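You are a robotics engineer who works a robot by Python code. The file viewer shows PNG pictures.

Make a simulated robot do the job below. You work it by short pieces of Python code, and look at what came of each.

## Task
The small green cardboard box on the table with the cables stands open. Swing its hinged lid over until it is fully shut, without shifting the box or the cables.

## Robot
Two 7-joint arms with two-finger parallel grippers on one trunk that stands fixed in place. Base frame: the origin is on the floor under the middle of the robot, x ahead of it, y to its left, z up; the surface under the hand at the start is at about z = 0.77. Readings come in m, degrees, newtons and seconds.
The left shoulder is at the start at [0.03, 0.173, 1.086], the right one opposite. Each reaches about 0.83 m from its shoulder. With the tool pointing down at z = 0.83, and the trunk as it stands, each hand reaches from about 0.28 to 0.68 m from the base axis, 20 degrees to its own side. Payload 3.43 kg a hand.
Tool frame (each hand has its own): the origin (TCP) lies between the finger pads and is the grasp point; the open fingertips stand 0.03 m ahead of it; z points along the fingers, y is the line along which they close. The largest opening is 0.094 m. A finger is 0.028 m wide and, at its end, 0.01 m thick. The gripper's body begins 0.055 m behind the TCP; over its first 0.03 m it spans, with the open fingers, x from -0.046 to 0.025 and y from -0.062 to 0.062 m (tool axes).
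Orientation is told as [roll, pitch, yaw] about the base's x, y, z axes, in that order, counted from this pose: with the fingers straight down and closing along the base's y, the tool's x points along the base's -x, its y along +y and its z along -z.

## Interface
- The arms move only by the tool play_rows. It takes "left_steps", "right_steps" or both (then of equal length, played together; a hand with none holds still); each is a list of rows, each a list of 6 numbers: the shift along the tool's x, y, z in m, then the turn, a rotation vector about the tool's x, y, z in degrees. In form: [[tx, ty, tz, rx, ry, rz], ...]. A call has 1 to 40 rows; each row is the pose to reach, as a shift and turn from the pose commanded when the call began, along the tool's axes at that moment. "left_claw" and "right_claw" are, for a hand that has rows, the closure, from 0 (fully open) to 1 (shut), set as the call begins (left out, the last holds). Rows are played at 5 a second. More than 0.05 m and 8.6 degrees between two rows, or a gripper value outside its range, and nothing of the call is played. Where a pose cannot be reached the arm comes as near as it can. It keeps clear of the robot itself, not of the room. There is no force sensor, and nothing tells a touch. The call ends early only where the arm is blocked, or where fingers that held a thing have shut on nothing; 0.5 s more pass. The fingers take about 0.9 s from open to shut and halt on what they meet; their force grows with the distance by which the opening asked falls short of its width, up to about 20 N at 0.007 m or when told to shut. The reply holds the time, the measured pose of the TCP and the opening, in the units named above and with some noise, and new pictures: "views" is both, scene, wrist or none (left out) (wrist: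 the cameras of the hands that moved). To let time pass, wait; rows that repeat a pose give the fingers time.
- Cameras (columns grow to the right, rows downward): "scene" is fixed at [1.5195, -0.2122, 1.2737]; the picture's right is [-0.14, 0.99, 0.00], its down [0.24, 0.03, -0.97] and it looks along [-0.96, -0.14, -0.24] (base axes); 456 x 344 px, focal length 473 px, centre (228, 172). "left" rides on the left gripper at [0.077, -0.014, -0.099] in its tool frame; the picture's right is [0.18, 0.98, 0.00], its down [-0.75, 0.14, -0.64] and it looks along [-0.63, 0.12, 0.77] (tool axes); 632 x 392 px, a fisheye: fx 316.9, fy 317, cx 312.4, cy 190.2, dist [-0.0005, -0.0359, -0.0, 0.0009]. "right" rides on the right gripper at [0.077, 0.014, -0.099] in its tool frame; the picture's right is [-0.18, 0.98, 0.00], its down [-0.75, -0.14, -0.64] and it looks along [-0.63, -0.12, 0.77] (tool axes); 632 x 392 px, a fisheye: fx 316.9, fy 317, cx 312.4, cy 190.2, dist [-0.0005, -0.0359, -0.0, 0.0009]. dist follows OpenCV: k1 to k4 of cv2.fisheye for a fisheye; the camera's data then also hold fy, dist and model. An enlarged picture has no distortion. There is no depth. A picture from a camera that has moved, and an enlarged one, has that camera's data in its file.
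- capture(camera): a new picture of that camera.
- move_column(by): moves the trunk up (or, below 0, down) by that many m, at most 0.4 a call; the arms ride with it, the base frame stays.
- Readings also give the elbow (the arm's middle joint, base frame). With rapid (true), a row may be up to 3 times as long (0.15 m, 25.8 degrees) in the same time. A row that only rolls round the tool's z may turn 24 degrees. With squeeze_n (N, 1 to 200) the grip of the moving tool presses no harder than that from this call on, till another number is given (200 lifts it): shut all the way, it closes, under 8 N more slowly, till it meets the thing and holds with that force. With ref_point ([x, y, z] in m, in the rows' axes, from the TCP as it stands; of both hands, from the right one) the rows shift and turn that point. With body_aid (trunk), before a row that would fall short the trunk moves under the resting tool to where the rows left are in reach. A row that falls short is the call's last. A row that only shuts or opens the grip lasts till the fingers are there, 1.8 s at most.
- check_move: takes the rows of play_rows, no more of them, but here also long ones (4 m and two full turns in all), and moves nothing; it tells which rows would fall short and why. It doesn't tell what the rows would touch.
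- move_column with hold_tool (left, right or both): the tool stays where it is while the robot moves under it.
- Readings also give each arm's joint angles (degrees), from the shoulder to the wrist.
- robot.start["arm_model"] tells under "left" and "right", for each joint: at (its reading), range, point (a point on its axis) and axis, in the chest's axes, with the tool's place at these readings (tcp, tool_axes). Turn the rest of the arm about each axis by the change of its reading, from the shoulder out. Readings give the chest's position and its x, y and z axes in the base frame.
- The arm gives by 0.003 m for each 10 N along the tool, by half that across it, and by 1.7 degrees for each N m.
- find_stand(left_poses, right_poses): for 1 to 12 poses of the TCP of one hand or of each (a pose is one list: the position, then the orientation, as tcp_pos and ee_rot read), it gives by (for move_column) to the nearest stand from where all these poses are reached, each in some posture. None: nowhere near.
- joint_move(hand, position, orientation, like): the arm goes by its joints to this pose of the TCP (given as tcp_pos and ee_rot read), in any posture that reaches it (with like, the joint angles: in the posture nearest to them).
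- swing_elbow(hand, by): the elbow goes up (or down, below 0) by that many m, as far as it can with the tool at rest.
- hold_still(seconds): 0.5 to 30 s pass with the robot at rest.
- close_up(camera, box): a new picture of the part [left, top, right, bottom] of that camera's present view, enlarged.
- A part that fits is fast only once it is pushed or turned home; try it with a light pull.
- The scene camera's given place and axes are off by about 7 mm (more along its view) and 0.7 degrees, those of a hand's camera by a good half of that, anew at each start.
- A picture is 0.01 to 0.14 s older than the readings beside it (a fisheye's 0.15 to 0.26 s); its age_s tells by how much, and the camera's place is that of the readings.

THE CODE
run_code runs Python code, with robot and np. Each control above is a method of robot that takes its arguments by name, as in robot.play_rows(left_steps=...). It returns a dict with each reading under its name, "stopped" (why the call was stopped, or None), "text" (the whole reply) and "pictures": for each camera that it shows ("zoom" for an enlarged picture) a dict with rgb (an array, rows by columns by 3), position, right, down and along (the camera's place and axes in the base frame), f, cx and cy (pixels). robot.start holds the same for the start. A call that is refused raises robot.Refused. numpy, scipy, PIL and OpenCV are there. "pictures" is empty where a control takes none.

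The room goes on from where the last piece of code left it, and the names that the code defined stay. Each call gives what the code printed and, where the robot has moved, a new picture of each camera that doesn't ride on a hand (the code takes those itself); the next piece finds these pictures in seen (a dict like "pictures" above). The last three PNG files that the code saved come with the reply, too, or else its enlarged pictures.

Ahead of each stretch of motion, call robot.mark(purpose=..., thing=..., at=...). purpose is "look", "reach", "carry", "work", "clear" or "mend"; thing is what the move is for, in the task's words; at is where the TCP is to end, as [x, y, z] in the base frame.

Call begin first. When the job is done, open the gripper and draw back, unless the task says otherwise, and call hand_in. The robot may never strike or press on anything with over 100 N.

Request:
begin()

```text
The code runs in /workdir/runs/start0.
time: 0.0
left_tcp_pos: [0.4226, -0.0735, 1.1738]
left_ee_rot: [0.0, -0.1, 0.0]
left_finger_gap: 0.0938
left_joint angles: [-41.6, 36.2, -2.4, 69.9, -14.0, 87.0, 41.8]
left_elbow: [0.1964, 0.1212, 1.3598]
right_tcp_pos: [0.2956, -0.371, 1.2127]
right_ee_rot: [0.0, 0.1, 0.0]
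right_finger_gap: 0.0942
right_joint angles: [17.4, -9.7, 1.7, 95.8, -19.0, 88.4, -16.1]
right_elbow: [0.0126, -0.2795, 1.3924]
trunk travel left (down, up): [-0.203, 0.207]
chest position: [0.0006, -0.0007, 1.0848]
chest axes: [[1.0, 0.0, 0.0], [0.0, 1.0, 0.0], [0.0, 0.0, 1.0]]
at 0 s; pictures: scene
```

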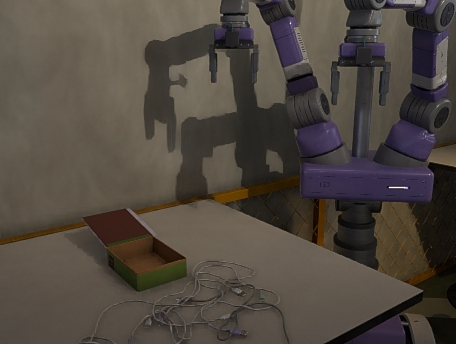

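```python
from PIL import Image
import json
print(robot.start.keys())
print(json.dumps(robot.start['arm_model'],default=lambda o: np.round(o,4).tolist())[:3000])
def save(p,name,s=1):
    im=Image.fromarray(np.asarray(p['rgb']).astype(np.uint8))
    if s!=1: im=im.resize((int(im.width*s),int(im.height*s)),Image.LANCZOS)
    im.save(name)
def meta(p): return {k:(np.round(v,4).tolist() if not isinstance(v,str) and v is not None else v) for k,v in p.items() if k!='rgb'}
z=robot.close_up(camera='scene',box=[70,195,210,300])
Z0=z['pictures']['zoom']; print(meta(Z0),Z0['rgb'].shape)
save(Z0,'z0.png')
L0=robot.capture(camera='left')['pictures']['left']; print(meta(L0)); save(L0,'l0.png',2)
R0=robot.capture(camera='right')['pictures']['right']; print(meta(R0)); save(R0,'r0.png',2)
S0=robot.start['pictures']['scene']; print(meta(S0))
```

```text
dict_keys(['stopped', 'text', 'time', 'left_tcp_pos', 'left_ee_rot', 'left_finger_gap', 'left_joint angles', 'left_elbow', 'right_tcp_pos', 'right_ee_rot', 'right_finger_gap', 'right_joint angles', 'right_elbow', 'trunk travel left (down, up)', 'chest position', 'chest axes', 'pictures', 'arm_model'])
{"left": {"at": [-41.57, 36.17, -2.37, 69.91, -13.97, 87.04, 41.83], "range": [[-129.0, 129.0], [-84.0, 118.0], [-147.0, 147.0], [2.0, 147.0], [-164.0, 164.0], [-115.0, 115.0], [-172.0, 172.0]], "point": [[0.03, 0.1192, -0.1485], [0.03, 0.1734, 0.0], [0.0727, 0.1646, 0.0863], [0.1948, 0.1201, 0.2743], [0.2727, 0.0619, 0.3038], [0.4233, -0.0729, 0.2934], [0.4233, -0.0729, 0.2234]], "axis": [[0.0, 0.3429, 0.9394], [0.6635, 0.7028, -0.2566], [-0.4416, 0.091, -0.8926], [0.638, 0.7314, -0.241], [-0.7442, 0.666, 0.0513], [0.6669, 0.7452, 0.0001], [-0.0004, 0.0002, 1.0]], "slides": [false, false, false, false, false, false, false], "tcp": [0.4233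, -0.0729, 0.0884], "tool_axes": [[-1.0, -0.0001, -0.0004], [-0.0001, 1.0, -0.0002], [0.0004, -0.0002, -1.0]]}, "right": {"at": [17.41, -9.73, 1.68, 95.82, -18.99, 88.35, -16.11], "range": [[-129.0, 129.0], [-84.0, 118.0], [-147.0, 147.0], [2.0, 147.0], [-164.0, 164.0], [-115.0, 115.0], [-172.0, 172.0]], "point": [[0.03, -0.1192, -0.1485], [0.03, -0.1734, 0.0], [0.0144, -0.2015, 0.0912], [0.0117, -0.278, 0.3065], [0.1008, -0.3158, 0.3373], [0.2952, -0.372, 0.3315], [0.2952, -0.372, 0.2615]], "axis": [[0.0, 0.3429, -0.9394], [0.2992, 0.8963, 0.3272], [-0.1613, -0.2904, 0.9432], [0.2714, 0.9058, 0.3254], [0.9603, -0.2775, -0.0288], [0.2776, 0.9607, 0.0001], [0.0001, 0.0001, -1.0]], "slides": [false, false, false, false, false, false, false], "tcp": [0.2952, -0.3719, 0.1265], "tool_axes": [[-1.0, 0.0, -0.0001], [0.0, 1.0, 0.0001], [0.0001, 0.0001, -1.0]]}}
{'position': [1.5195, -0.2122, 1.2737], 'right': [-0.1413, 0.99, 0.0], 'down': [0.2398, 0.0342, -0.9702], 'along': [-0.9605, -0.1371, -0.2423], 'f': 1539.2, 'cx': 514.6, 'cy': -73.9, 'age_s': 0.036} (344, 456, 3)
{'position': [0.3454, -0.0867, 1.274], 'right': [-0.1838, 0.983, -0.0004], 'down': [0.7528, 0.141, 0.643], 'along': [0.632, 0.1178, -0.7659], 'f': 316.9, 'cx': 312.4, 'cy': 190.2, 'fy': 317.0, 'dist': [-0.0005, -0.0359, -0.0, 0.0009], 'model': 'fisheye', 'age_s': 0.204}
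{'position': [0.2173, -0.3577, 1.3111], 'right': [0.1842, 0.9829, 0.0002], 'down': [0.7536, -0.1413, 0.6418], 'along': [0.6309, -0.1181, -0.7668], 'f': 316.9, 'cx': 312.4, 'cy': 190.2, 'fy': 317.0, 'dist': [-0.0005, -0.0359, -0.0, 0.0009], 'model': 'fisheye', 'age_s': 0.199}
{'position': [1.5195, -0.2122, 1.2737], 'right': [-0.1413, 0.99, 0.0], 'down': [0.2398, 0.0342, -0.9702], 'along': [-0.9605, -0.1371, -0.2423], 'f': 472.6, 'cx': 228.0, 'cy': 172.0, 'age_s': 0.036}
at 0 s; pictures: z0.png, l0.png, r0.png
```

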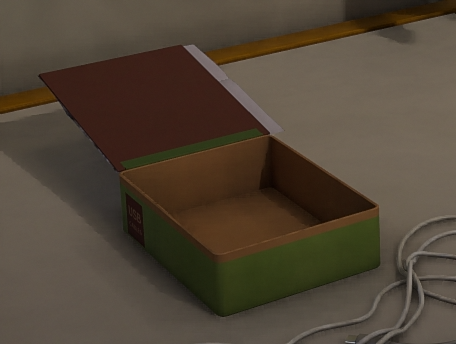

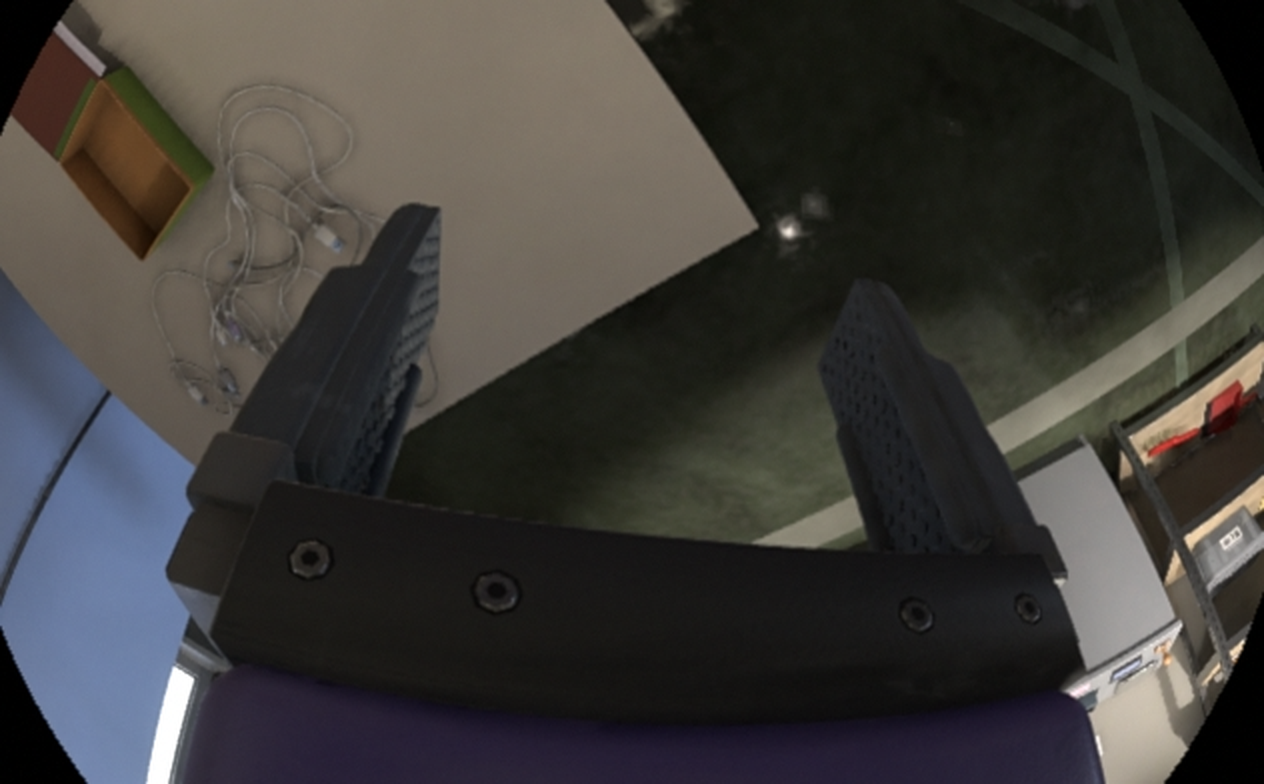

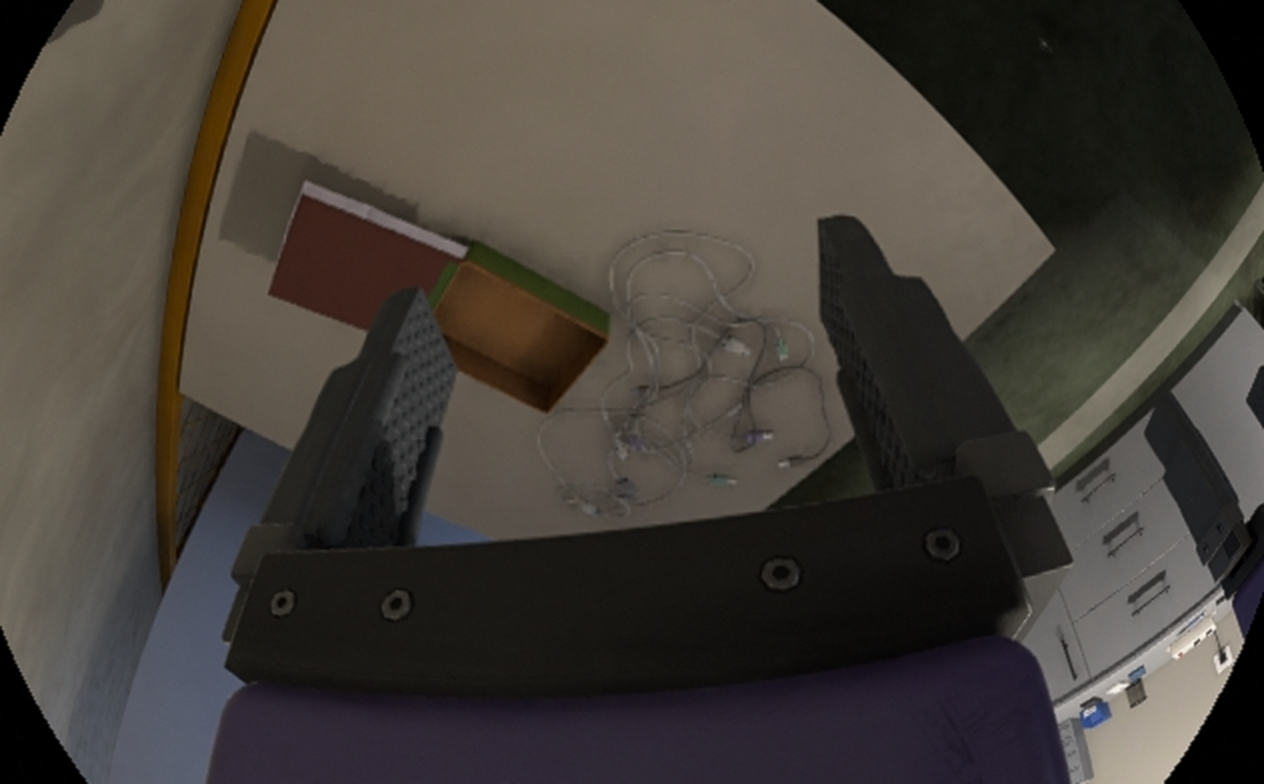

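```python
ZR=robot.close_up(camera='right',box=[120,75,320,215])['pictures']['zoom']; print(meta(ZR),ZR['rgb'].shape); save(ZR,'zr.png',2)
ZL=robot.close_up(camera='left',box=[0,0,140,140])['pictures']['zoom']; print(meta(ZL),ZL['rgb'].shape); save(ZL,'zl.png',2)
ZS=robot.close_up(camera='scene',box=[75,203,195,295])['pictures']['zoom']; print(meta(ZS),ZS['rgb'].shape); save(ZS,'zs.png',3)
```

```text
{'position': [0.2173, -0.3577, 1.3111], 'right': [0.1842, 0.9829, 0.0002], 'down': [0.7536, -0.1413, 0.6418], 'along': [0.6309, -0.1181, -0.7668], 'f': 821.9, 'cx': 611.3, 'cy': 461.8, 'age_s': 0.199} (632, 632, 3)
{'position': [0.3454, -0.0867, 1.274], 'right': [-0.1838, 0.983, -0.0004], 'down': [0.7528, 0.141, 0.643], 'along': [0.632, 0.1178, -0.7659], 'f': 321.5, 'cx': 689.3, 'cy': 689.3, 'age_s': 0.204} (632, 632, 3)
{'position': [1.5195, -0.2122, 1.2737], 'right': [-0.1413, 0.99, 0.0], 'down': [0.2398, 0.0342, -0.9702], 'along': [-0.9605, -0.1371, -0.2423], 'f': 1767.0, 'cx': 575.7, 'cy': -115.9, 'age_s': 0.036} (344, 456, 3)
at 0 s; pictures: zr.png, zl.png, zs.png
```

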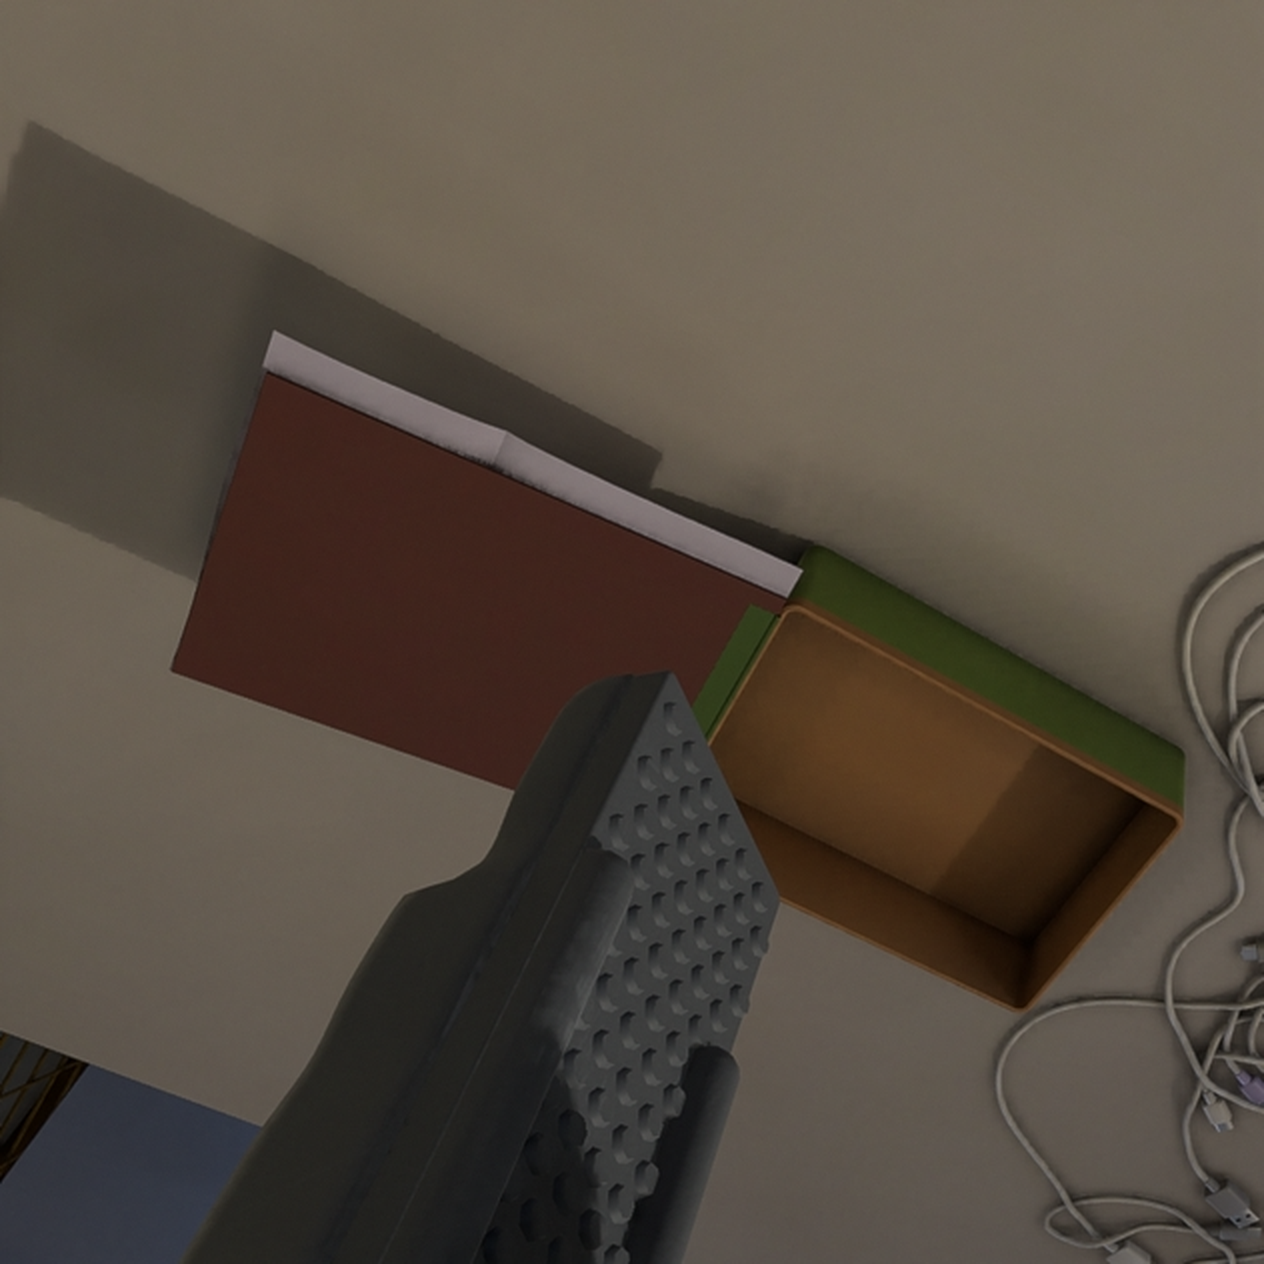

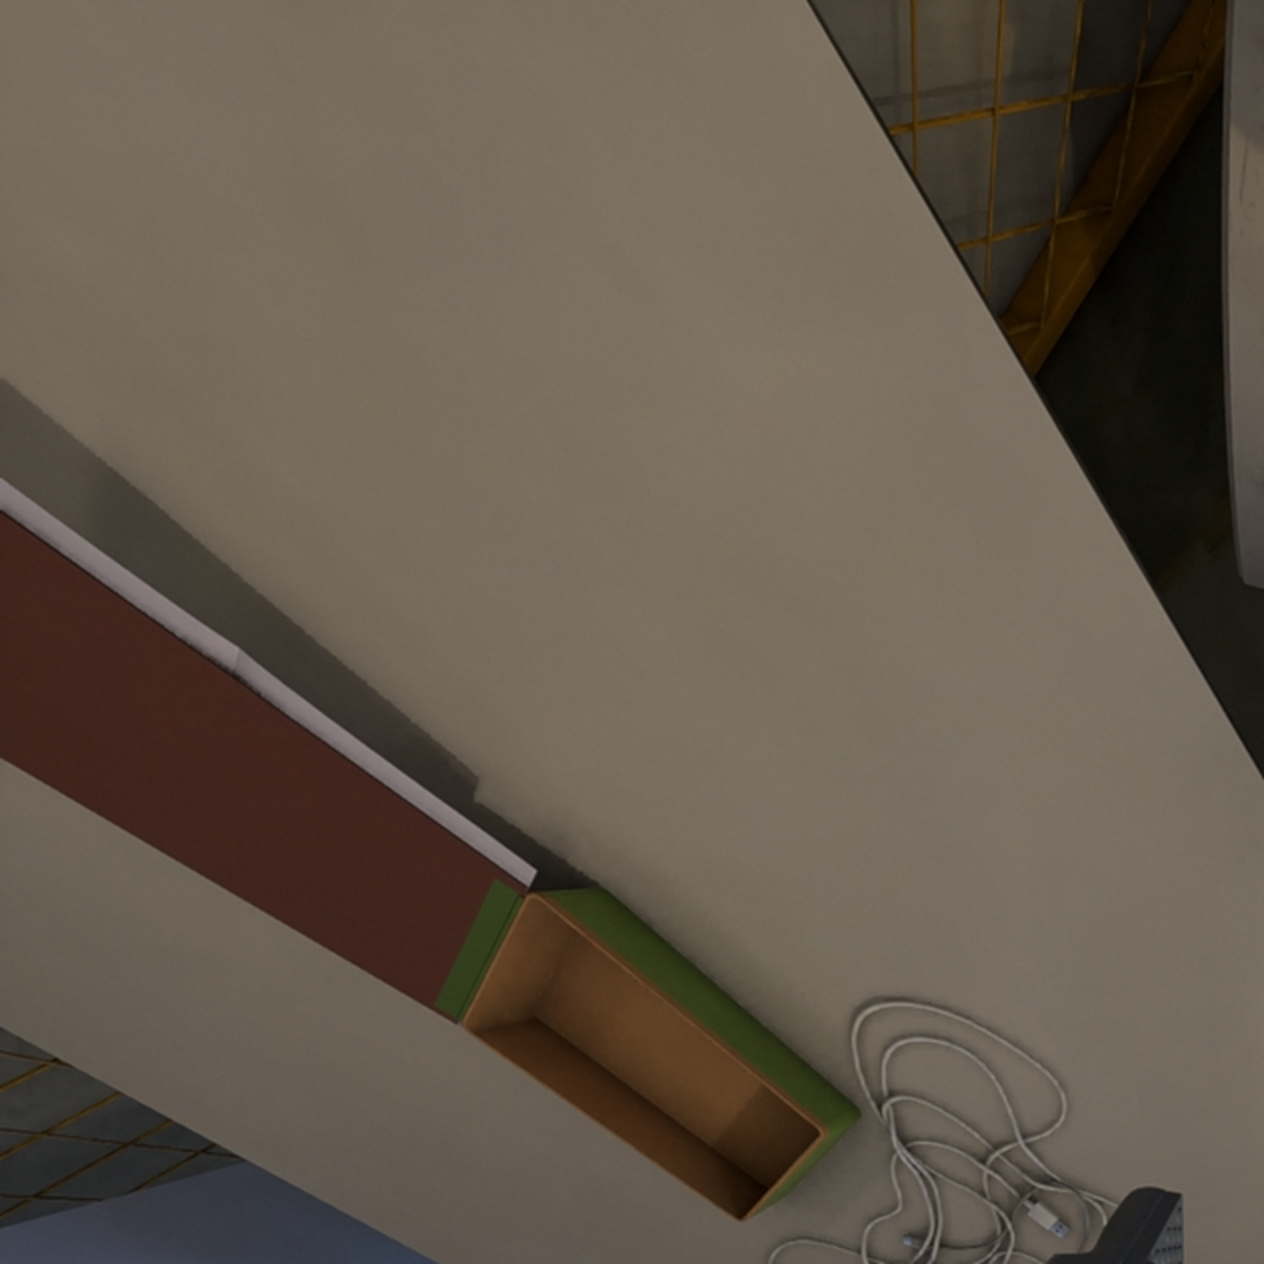

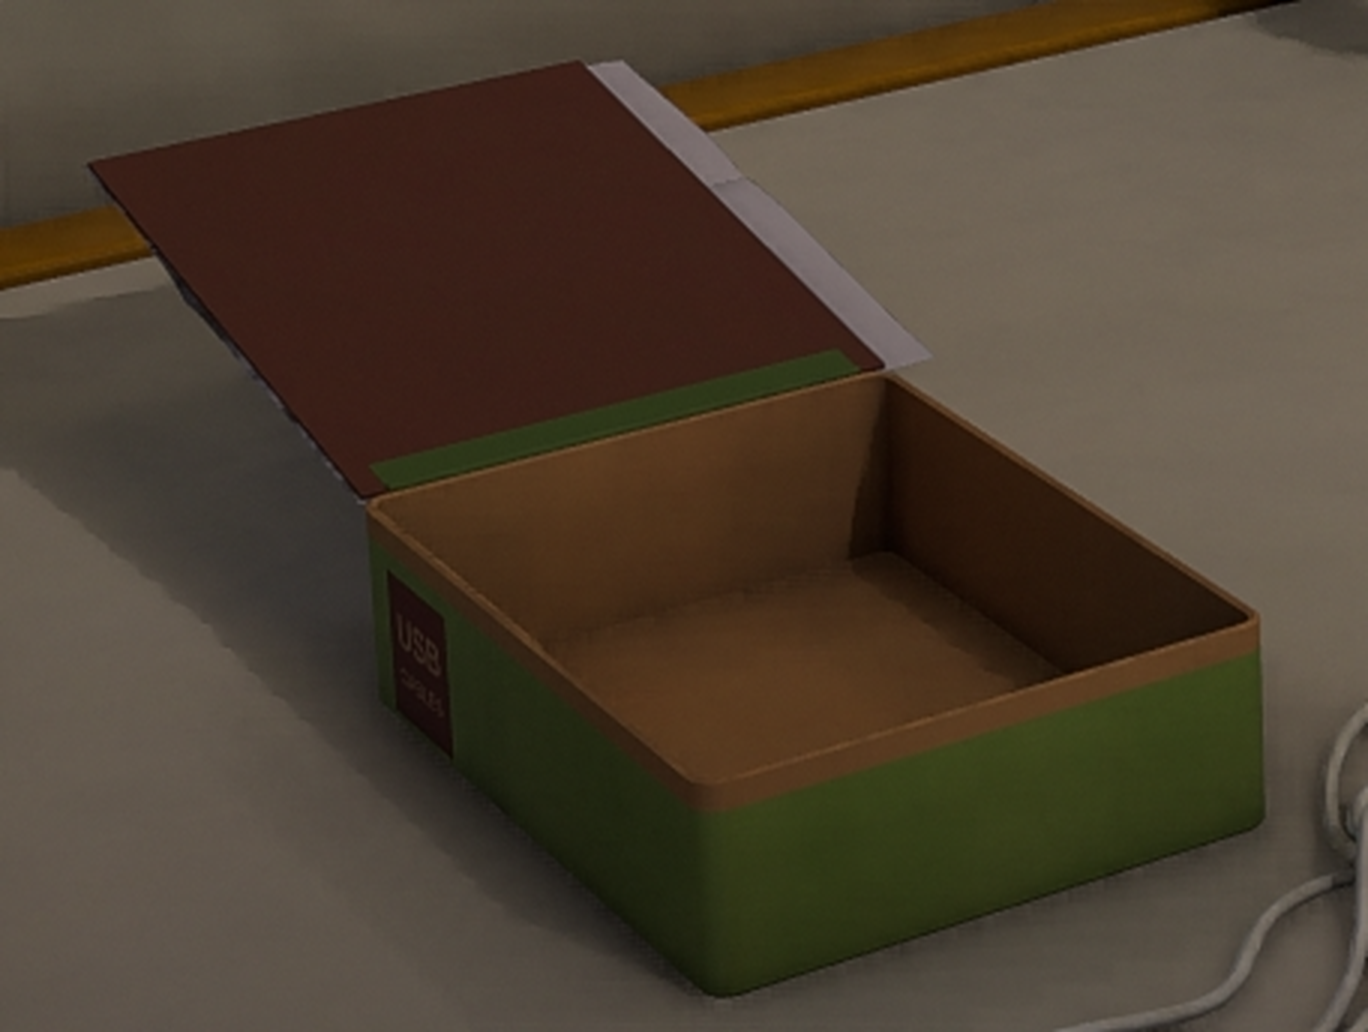

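```python
def ray(p,u,v):
    d=np.array(p['along'])+np.array(p['right'])*(u-p['cx'])/p['f']+np.array(p['down'])*(v-p['cy'])/p['f']
    return np.array(p['position']),d/np.linalg.norm(d)
def tri(rs):
    A=np.zeros((3,3));b=np.zeros(3)
    for o,d in rs:
        M=np.eye(3)-np.outer(d,d);A+=M;b+=M@o
    x=np.linalg.solve(A,b)
    return x,[np.linalg.norm(np.cross(x-o,d)) for o,d in rs]
def proj(p,X):
    d=np.array(X)-np.array(p['position'])
    x,y,z=d@np.array(p['right']),d@np.array(p['down']),d@np.array(p['along'])
    return p['cx']+p['f']*x/z,p['cy']+p['f']*y/z
obs={'A':dict(S=(888,372),R=(790,603),L=(530,893)),
'B':dict(S=(366,505),L=(462,1022)),
'C':dict(S=(705,790),R=(1022,1012),L=(742,1221)),
'D':dict(S=(1260,615),R=(1184,820),L=(826,1133)),
'E':dict(S=(583,61),R=(267,372)),
'F':dict(S=(88,164),R=(172,670)),
'G':dict(S=(623,61),R=(274,330)),
'H':dict(S=(934,356),R=(803,571),L=(537,872)),
'M':dict(S=(745,177),R=(505,431),L=(239,648)),
'Db':dict(S=(1265,822),R=(1185,752),L=(861,1112))}
cams=dict(S=(ZS,3),R=(ZR,2),L=(ZL,2))
P={}
for k,o in obs.items():
    x,e=tri([ray(cams[c][0],u/cams[c][1],v/cams[c][1]) for c,(u,v) in o.items()])
    P[k]=x;print(k,np.round(x,4),np.round(e,4))
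for a,b in ['AB','CD','AD','BC','AE','BF','EF','EG']:
    d=P[b]-P[a];print(a,b,np.round(d,4),round(np.linalg.norm(d),4),np.degrees(np.arctan2(d[1],d[0])).round(1),np.degrees(np.arcsin(d[2]/np.linalg.norm(d))).round(1))
```

```text
A [ 0.4536 -0.5483  0.8299] [0.0056 0.0023 0.0037]
B [ 0.5365 -0.6371  0.8274] [0.0053 0.0053]
C [ 0.6505 -0.5232  0.8259] [0.0062 0.0033 0.0037]
D [ 0.5659 -0.4373  0.8285] [0.0062 0.002  0.0057]
E [ 0.3426 -0.6574  0.8617] [0.005 0.005]
F [ 0.4273 -0.7446  0.859 ] [0.0066 0.0066]
G [ 0.3329 -0.6508  0.8588] [0.005 0.005]
H [ 0.4431 -0.5402  0.8295] [0.0064 0.0021 0.0044]
M [ 0.3754 -0.6059  0.8444] [0.0064 0.0023 0.0043]
Db [ 0.5658 -0.4381  0.7847] [0.0049 0.0022 0.0042]
A B [ 0.0828 -0.0889 -0.0026] 0.1215 -47.0 -1.2
C D [-0.0846  0.0859  0.0026] 0.1206 134.6 1.2
A D [ 0.1123  0.1109 -0.0014] 0.1578 44.7 -0.5
B C [ 0.114   0.1139 -0.0014] 0.1612 45.0 -0.5
A E [-0.111  -0.1091  0.0317] 0.1589 -135.5 11.5
B F [-0.1092 -0.1075  0.0316] 0.1564 -135.5 11.7
E F [ 0.0847 -0.0872 -0.0027] 0.1216 -45.8 -1.3
E G [-0.0097  0.0066 -0.0028] 0.0121 145.9 -13.6
at 0 s; pictures: none, as the robot has not moved
```

```python
def gam(p,name,s=2,g=0.6):
    a=(np.asarray(p['rgb'])/255.)**g*255
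    save({'rgb':a},name,s)
Z1=robot.close_up(camera='scene',box=[76,208,136,253])['pictures']['zoom']; gam(Z1,'z1.png',3)
Z2=robot.close_up(camera='scene',box=[112,200,172,245])['pictures']['zoom']; gam(Z2,'z2.png',3)
Z3=robot.close_up(camera='right',box=[130,65,245,165])['pictures']['zoom']; gam(Z3,'z3.png',2)
print(meta(Z3))
```

```text
{'position': [0.2173, -0.3577, 1.3111], 'right': [0.1842, 0.9829, 0.0002], 'down': [0.7536, -0.1413, 0.6418], 'along': [0.6309, -0.1181, -0.7668], 'f': 1304.9, 'cx': 914.0, 'cy': 682.3, 'age_s': 0.199}
at 0 s; pictures: z1.png, z2.png, z3.png
```

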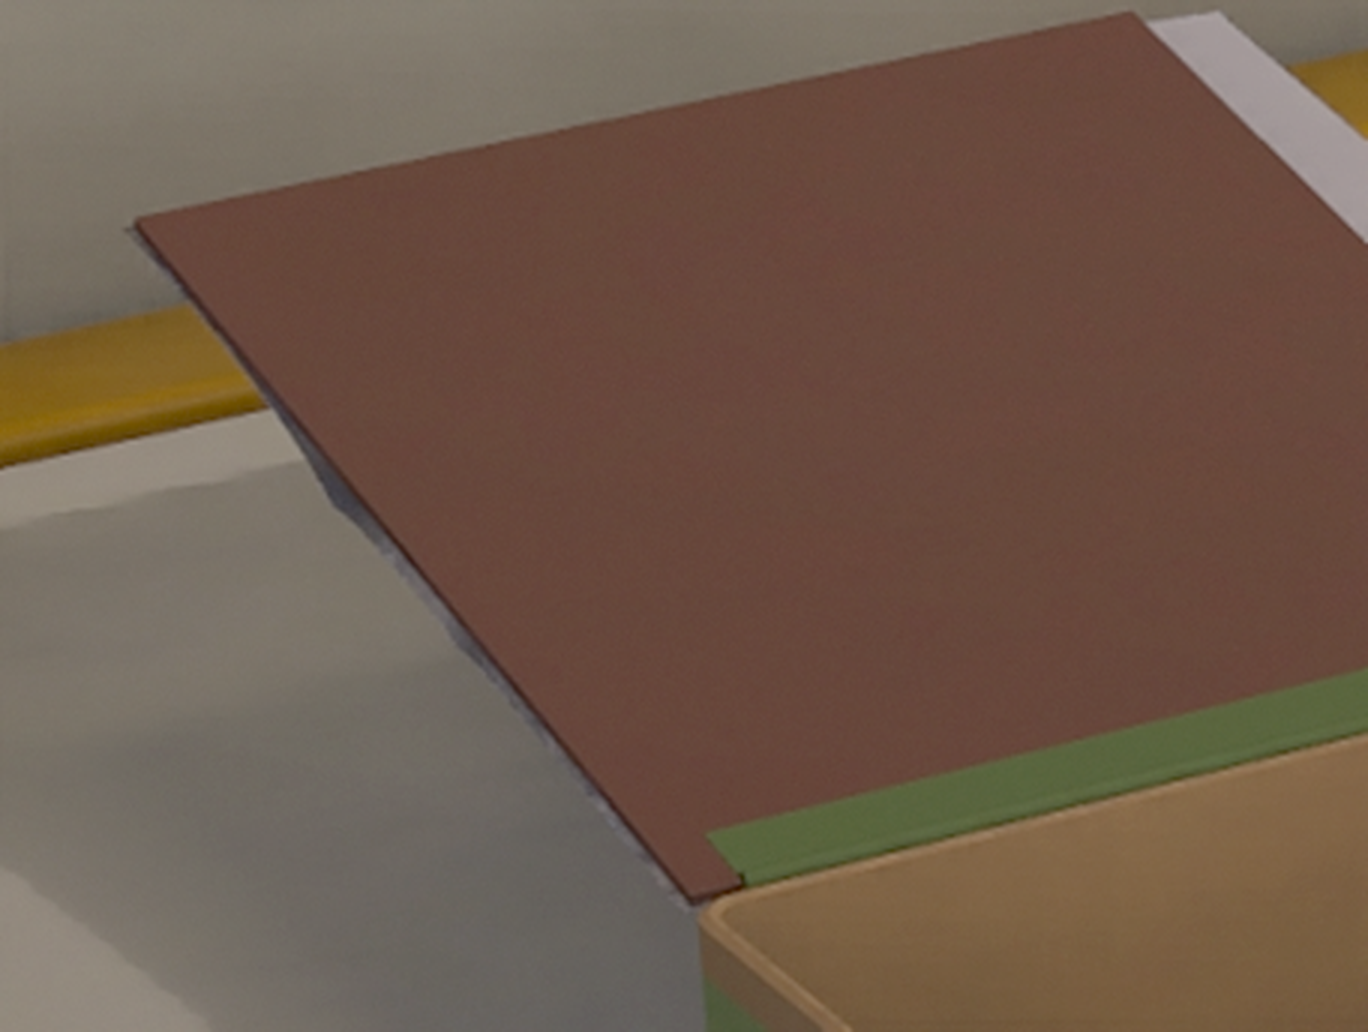

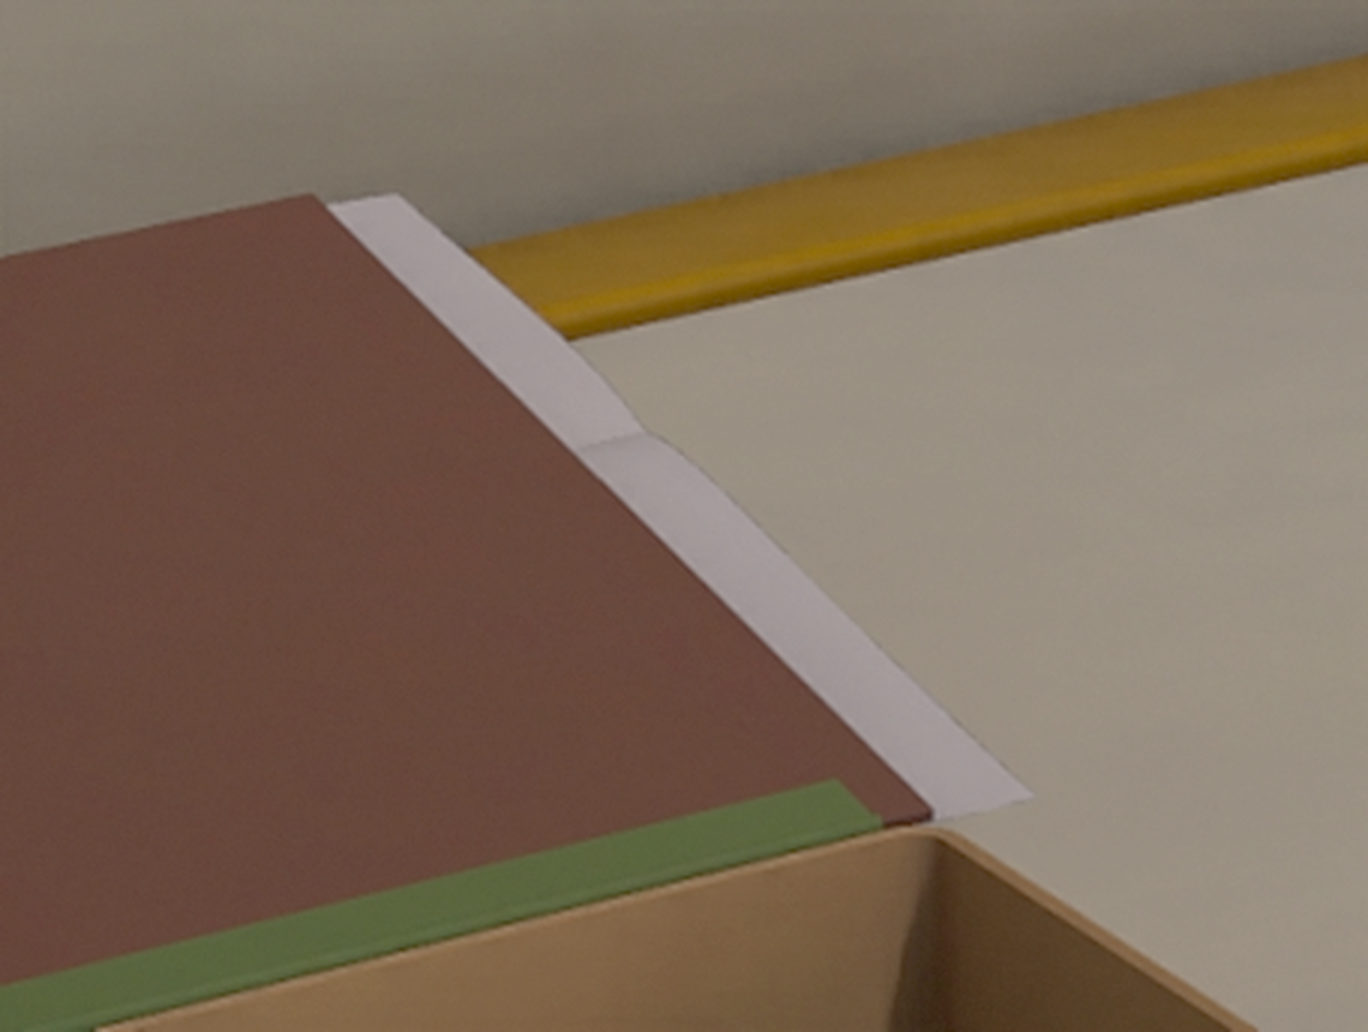

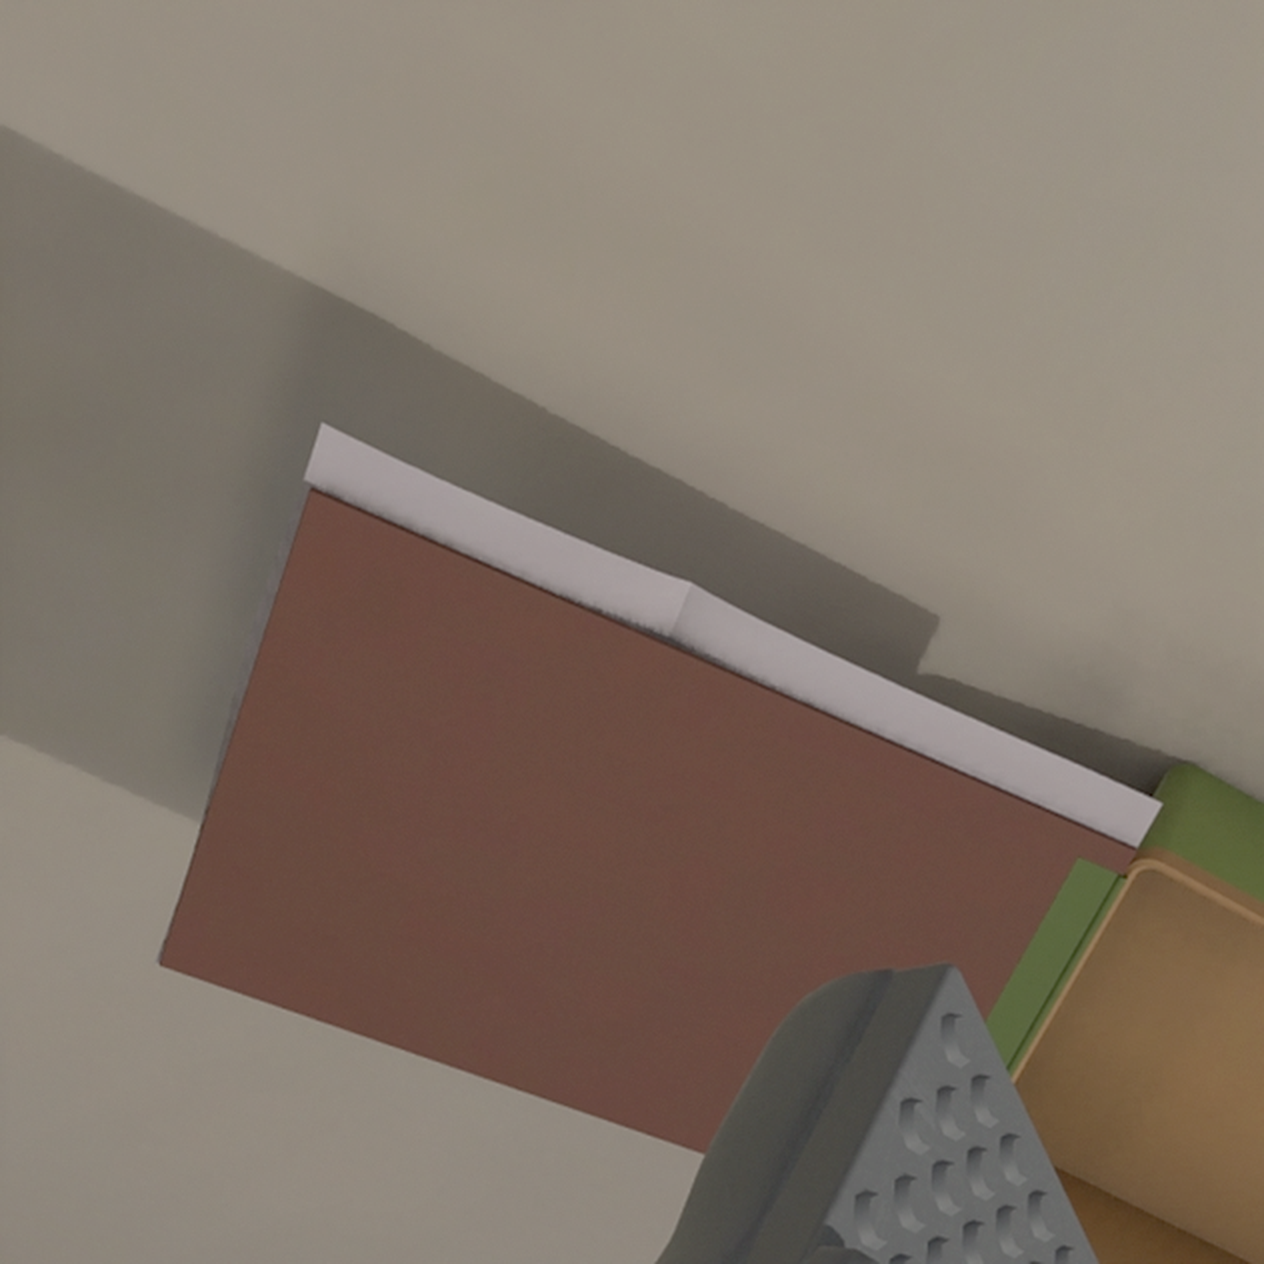

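```python
Z4=robot.close_up(camera='scene',box=[195,30,275,90])['pictures']['zoom']
Z5=robot.close_up(camera='scene',box=[320,55,400,115])['pictures']['zoom']
Z6=robot.close_up(camera='scene',box=[370,260,450,320])['pictures']['zoom']
Z7=robot.close_up(camera='scene',box=[170,170,250,230])['pictures']['zoom']
Z8=robot.close_up(camera='left',box=[340,75,420,155])['pictures']['zoom']
Z9=robot.close_up(camera='right',box=[488,85,568,165])['pictures']['zoom']
gam({'rgb':np.vstack([np.hstack([Z4['rgb'],Z5['rgb']]),np.hstack([Z6['rgb'],Z7['rgb']])])},'a.png',1.5)
gam({'rgb':np.hstack([Z8['rgb'],Z9['rgb']])},'b.png',1)
for Z,t in ((Z4,[0.2957,-0.372,1.212]),(Z5,[0.4232,-0.0735,1.1735])):
    for s in (-1,1):
        print(np.array(proj(Z,np.array(t)+[0,s*0.047,-0.03]))*1.5)
```

```text
[177.32286546 518.36044845]
[486.1475149  521.66052984]
[139.43824508 498.91026988]
[505.73005763 505.05472262]
at 0 s; pictures: a.png, b.png
```

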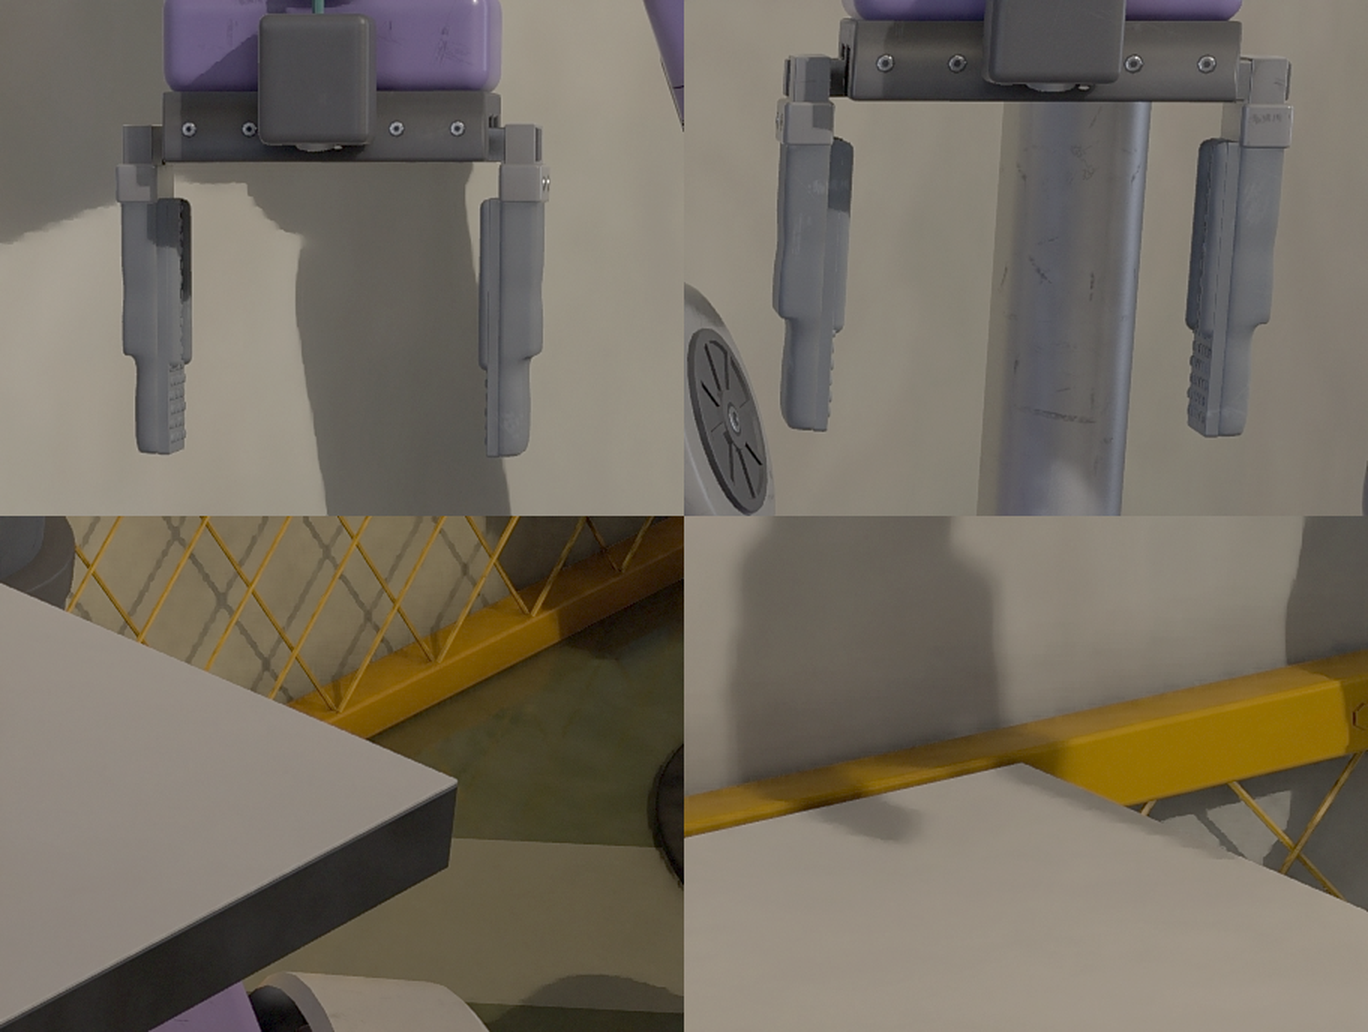

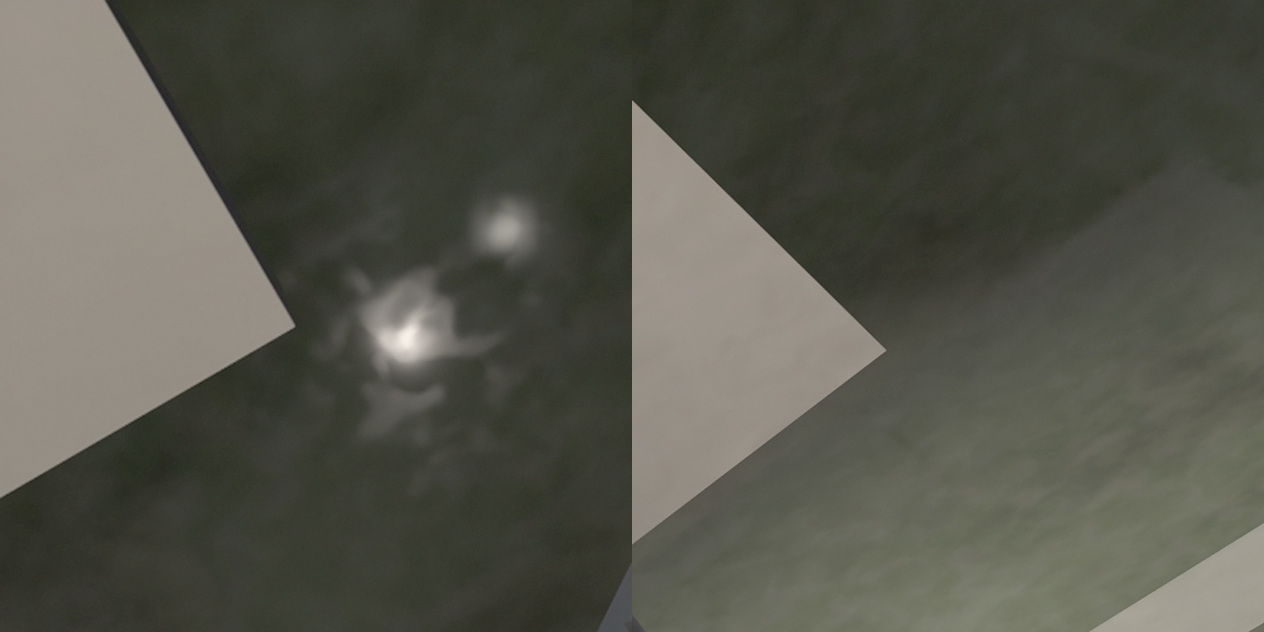

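```python
from scipy.optimize import least_squares
from scipy.spatial.transform import Rotation as Rot
def corr(p,c):
    # c: shift and rotation in the camera's own axes
    M=np.array([p['right'],p['down'],p['along']]).T
    M2=M@Rot.from_rotvec(c[3:]).as_matrix()
    q=dict(p);q['position']=np.array(p['position'])+M@c[:3];q['right'],q['down'],q['along']=M2.T
    return q
OB=[]
for k,o in obs.items():
    for c,(u,v) in o.items(): OB.append((k,c,cams[c][0],u/cams[c][1],v/cams[c][1]))
OB+=[('T','S',Z6,457/1.5,(781-516)/1.5),('T','L',Z8,295,326),('T','R',Z9,886-632,350)]
KN={'r1':[0.2957,-0.372-0.047,1.182],'r2':[0.2957,-0.372+0.047,1.182],'l1':[0.4232,-0.0735-0.047,1.1435],'l2':[0.4232,-0.0735+0.047,1.1435]}
OB+=[('r1','S',Z4,174/1.5,452/1.5),('r2','S',Z4,487/1.5,455/1.5),('l1','S',Z5,(827-684)/1.5,429/1.5),('l2','S',Z5,(1196-684)/1.5,434/1.5)]
free=['G','H','M','T']
def model(b):
    x,y,z,yaw,W,Ln,Ll,ang,zt=b
    u=np.array([np.cos(yaw),np.sin(yaw),0]);h=np.array([np.sin(yaw),-np.cos(yaw),0]);A=np.array([x,y,z])
    l=(u*np.cos(ang)+np.array([0,0,1])*np.sin(ang))*Ll
    return dict(A=A,B=A+h*W,C=A+h*W+u*Ln,D=A+u*Ln,E=A+l,F=A+l+h*W,Db=np.r_[(A+u*Ln)[:2],zt])
def unpack(x):
    C={c:x[6*i:6*i+6] for i,c in enumerate('SRL')}
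    pts=model(x[18:27]);pts.update({k:x[27+3*i:30+3*i] for i,k in enumerate(free)});pts.update({k:np.array(v) for k,v in KN.items()})
    return C,pts
def res(x):
    C,pts=unpack(x);r=[]
    for k,c,p,u,v in OB:
        o,d=ray(corr(p,C[c]),u,v);r+=list(np.cross(pts[k]-o,d)/0.001)
    for c,s in zip('SRL',(1,.6,.6)):
        r+=list(C[c][:3]/(0.005*s*np.array([1,1,1.6])))+list(C[c][3:]/np.radians(0.5*s))
    r.append((pts['T'][2]-x[26])/0.001)
    return np.array(r)
x0=np.r_[np.zeros(18),0.4536,-0.548,0.82,np.pi/4,0.12,0.16,0.16,np.radians(168),0.77,P['G'],P['H'],P['M'],0.5,0.1,0.77]
sol=least_squares(res,x0);C,pts=unpack(sol.x)
print(np.sqrt(np.mean(sol.fun**2)),np.abs(sol.fun).max())
for c in C:print(c,np.round(C[c][:3],4),np.degrees(C[c][3:]).round(2))
b=sol.x[18:27];print(b.round(4),np.degrees(b[[3,7]]))
print(np.sqrt(np.diag(np.linalg.inv(sol.jac.T@sol.jac)))[18:27].round(4))
for k in pts:print(k,pts[k].round(4))
def onz(p,c,u,v,z):
    o,d=ray(corr(p,C[c]),u,v);return o+d*(z-o[2])/d[2]
print('table back edge',onz(Z7,'S',(1022-684)/1.5,(764-516)/1.5,b[8]),onz(ZS,'S',0,290/3,b[8]))
```

```text
0.46708799391685896 1.4409753570921835
S [0.0033 0.0047 0.0037] [-0.67 -0.15  0.07]
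R [ 0.0001 -0.0008 -0.0004] [-0.16 -0.14  0.25]
L [-0.0032 -0.0024  0.0069] [-0.1  -0.09  0.01]
[ 0.4582 -0.5524  0.8163  0.7741  0.1203  0.1606  0.1603  2.9627  0.7728] [ 44.35491422 169.74814695]
[0.0029 0.0018 0.0017 0.0034 0.0007 0.0009 0.0012 0.0065 0.0019]
A [ 0.4582 -0.5524  0.8163]
B [ 0.5423 -0.6384  0.8163]
C [ 0.6571 -0.5262  0.8163]
D [ 0.573  -0.4401  0.8163]
E [ 0.3454 -0.6627  0.8449]
F [ 0.4295 -0.7487  0.8449]
Db [ 0.573  -0.4401  0.7728]
G [ 0.335  -0.6556  0.8419]
H [ 0.4481 -0.544   0.8164]
M [ 0.379  -0.6107  0.8305]
T [0.5653 0.0693 0.7725]
r1 [ 0.2957 -0.419   1.182 ]
r2 [ 0.2957 -0.325   1.182 ]
l1 [ 0.4232 -0.1205  1.1435]
l2 [ 0.4232 -0.0265  1.1435]
table back edge [ 0.01045177 -0.49213225  0.77277394] [ 0.33551543 -0.82324801  0.77277394]
at 0 s; pictures: none, as the robot has not moved
```

```python
ez=np.array([0,0,1.])
A=pts['A'].copy();yaw=b[3]
U=np.array([np.cos(yaw),np.sin(yaw),0]);H=np.array([np.sin(yaw),-np.cos(yaw),0])
RD=np.diag([-1.,1,-1])
def Rof(e): return Rot.from_euler('xyz',e,degrees=True).as_matrix()@RD
def eof(R): return Rot.from_matrix(R@RD.T).as_euler('xyz',degrees=True)
def W(u,v,z): return np.r_[(A+U*u+H*v)[:2],z]
def Bx(p): d=np.array(p)-A; return np.array([d@U,d@H,p[2]])
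def Rt(phi):
    f=np.radians(phi);x=-U;z=H*np.cos(f)-ez*np.sin(f);return np.array([x,np.cross(z,x),z]).T
def tip_pose(u,v,z,phi):
    R=Rt(phi);return W(u,v,z)-0.03*R[:,2],R
def rows(cmd,poses):
    p0,R0_=cmd
    return [list(map(float,np.r_[R0_.T@(p-p0),Rot.from_matrix(R0_.T@R).as_rotvec(degrees=True)])) for p,R in poses]
def steps(cmd,poses):
    al=[cmd]+list(poses)
    return np.array([[np.linalg.norm(q[0]-p[0]),np.degrees(Rot.from_matrix(p[1].T@q[1]).magnitude())] for p,q in zip(al,al[1:])])
cmd=(np.array([0.2955,-0.3717,1.2122]),RD.copy())
pre=tip_pose(-0.125,-0.045,0.812,28)
N=20
rv=Rot.from_matrix(cmd[1].T@pre[1]).as_rotvec()
c1=cmd[0]+(pre[0]-cmd[0])*0.35-H*0.02; c2=pre[0]-H*0.06+ez*0.06
app=[]
for i in range(1,N+1):
    t=i/N;s=0.5-0.5*np.cos(np.pi*t)
    p=(1-s)**3*cmd[0]+3*(1-s)**2*s*c1+3*(1-s)*s*s*c2+s**3*pre[0]
    app.append((p,cmd[1]@Rot.from_rotvec(rv*s).as_matrix()))
print(steps(cmd,app).max(0),pre[0],eof(pre[1]))
test=[tip_pose(-0.125,0.022,0.796,28)]+[tip_pose(0.125*np.cos(a),0.022,0.816+0.125*np.sin(a),28+max(0,(80-np.degrees(a)))*0.25) for a in np.radians(np.linspace(175,5,14))]
r=robot.check_move(right_steps=rows(cmd,app+test));print(r['text']);print({k:v for k,v in r.items() if k not in('text','pictures')})
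```

```text
[0.03955917 5.86040033] [ 0.31880001 -0.58866306  0.82608415] [-6.20000000e+01  1.27222187e-14  4.43549142e+01]
right hand would fall short: row 18, 19, 20, 21 (row 18: joint 2, 5 at its end (1 is at the shoulder); short by 0.009 m and 2.0 degrees; another posture of the arm reaches the last pose; with body_aid the robot looks for a place from which the rows are in reach)
{'stopped': None, 'right hand would fall short': 'row 18, 19, 20, 21 (row 18: joint 2, 5 at its end (1 is at the shoulder); short by 0.009 m and 2.0 degrees; another posture of the arm reaches the last pose; with body_aid the robot looks for a place from which the rows are in reach)'}
at 0 s; pictures: scene
```

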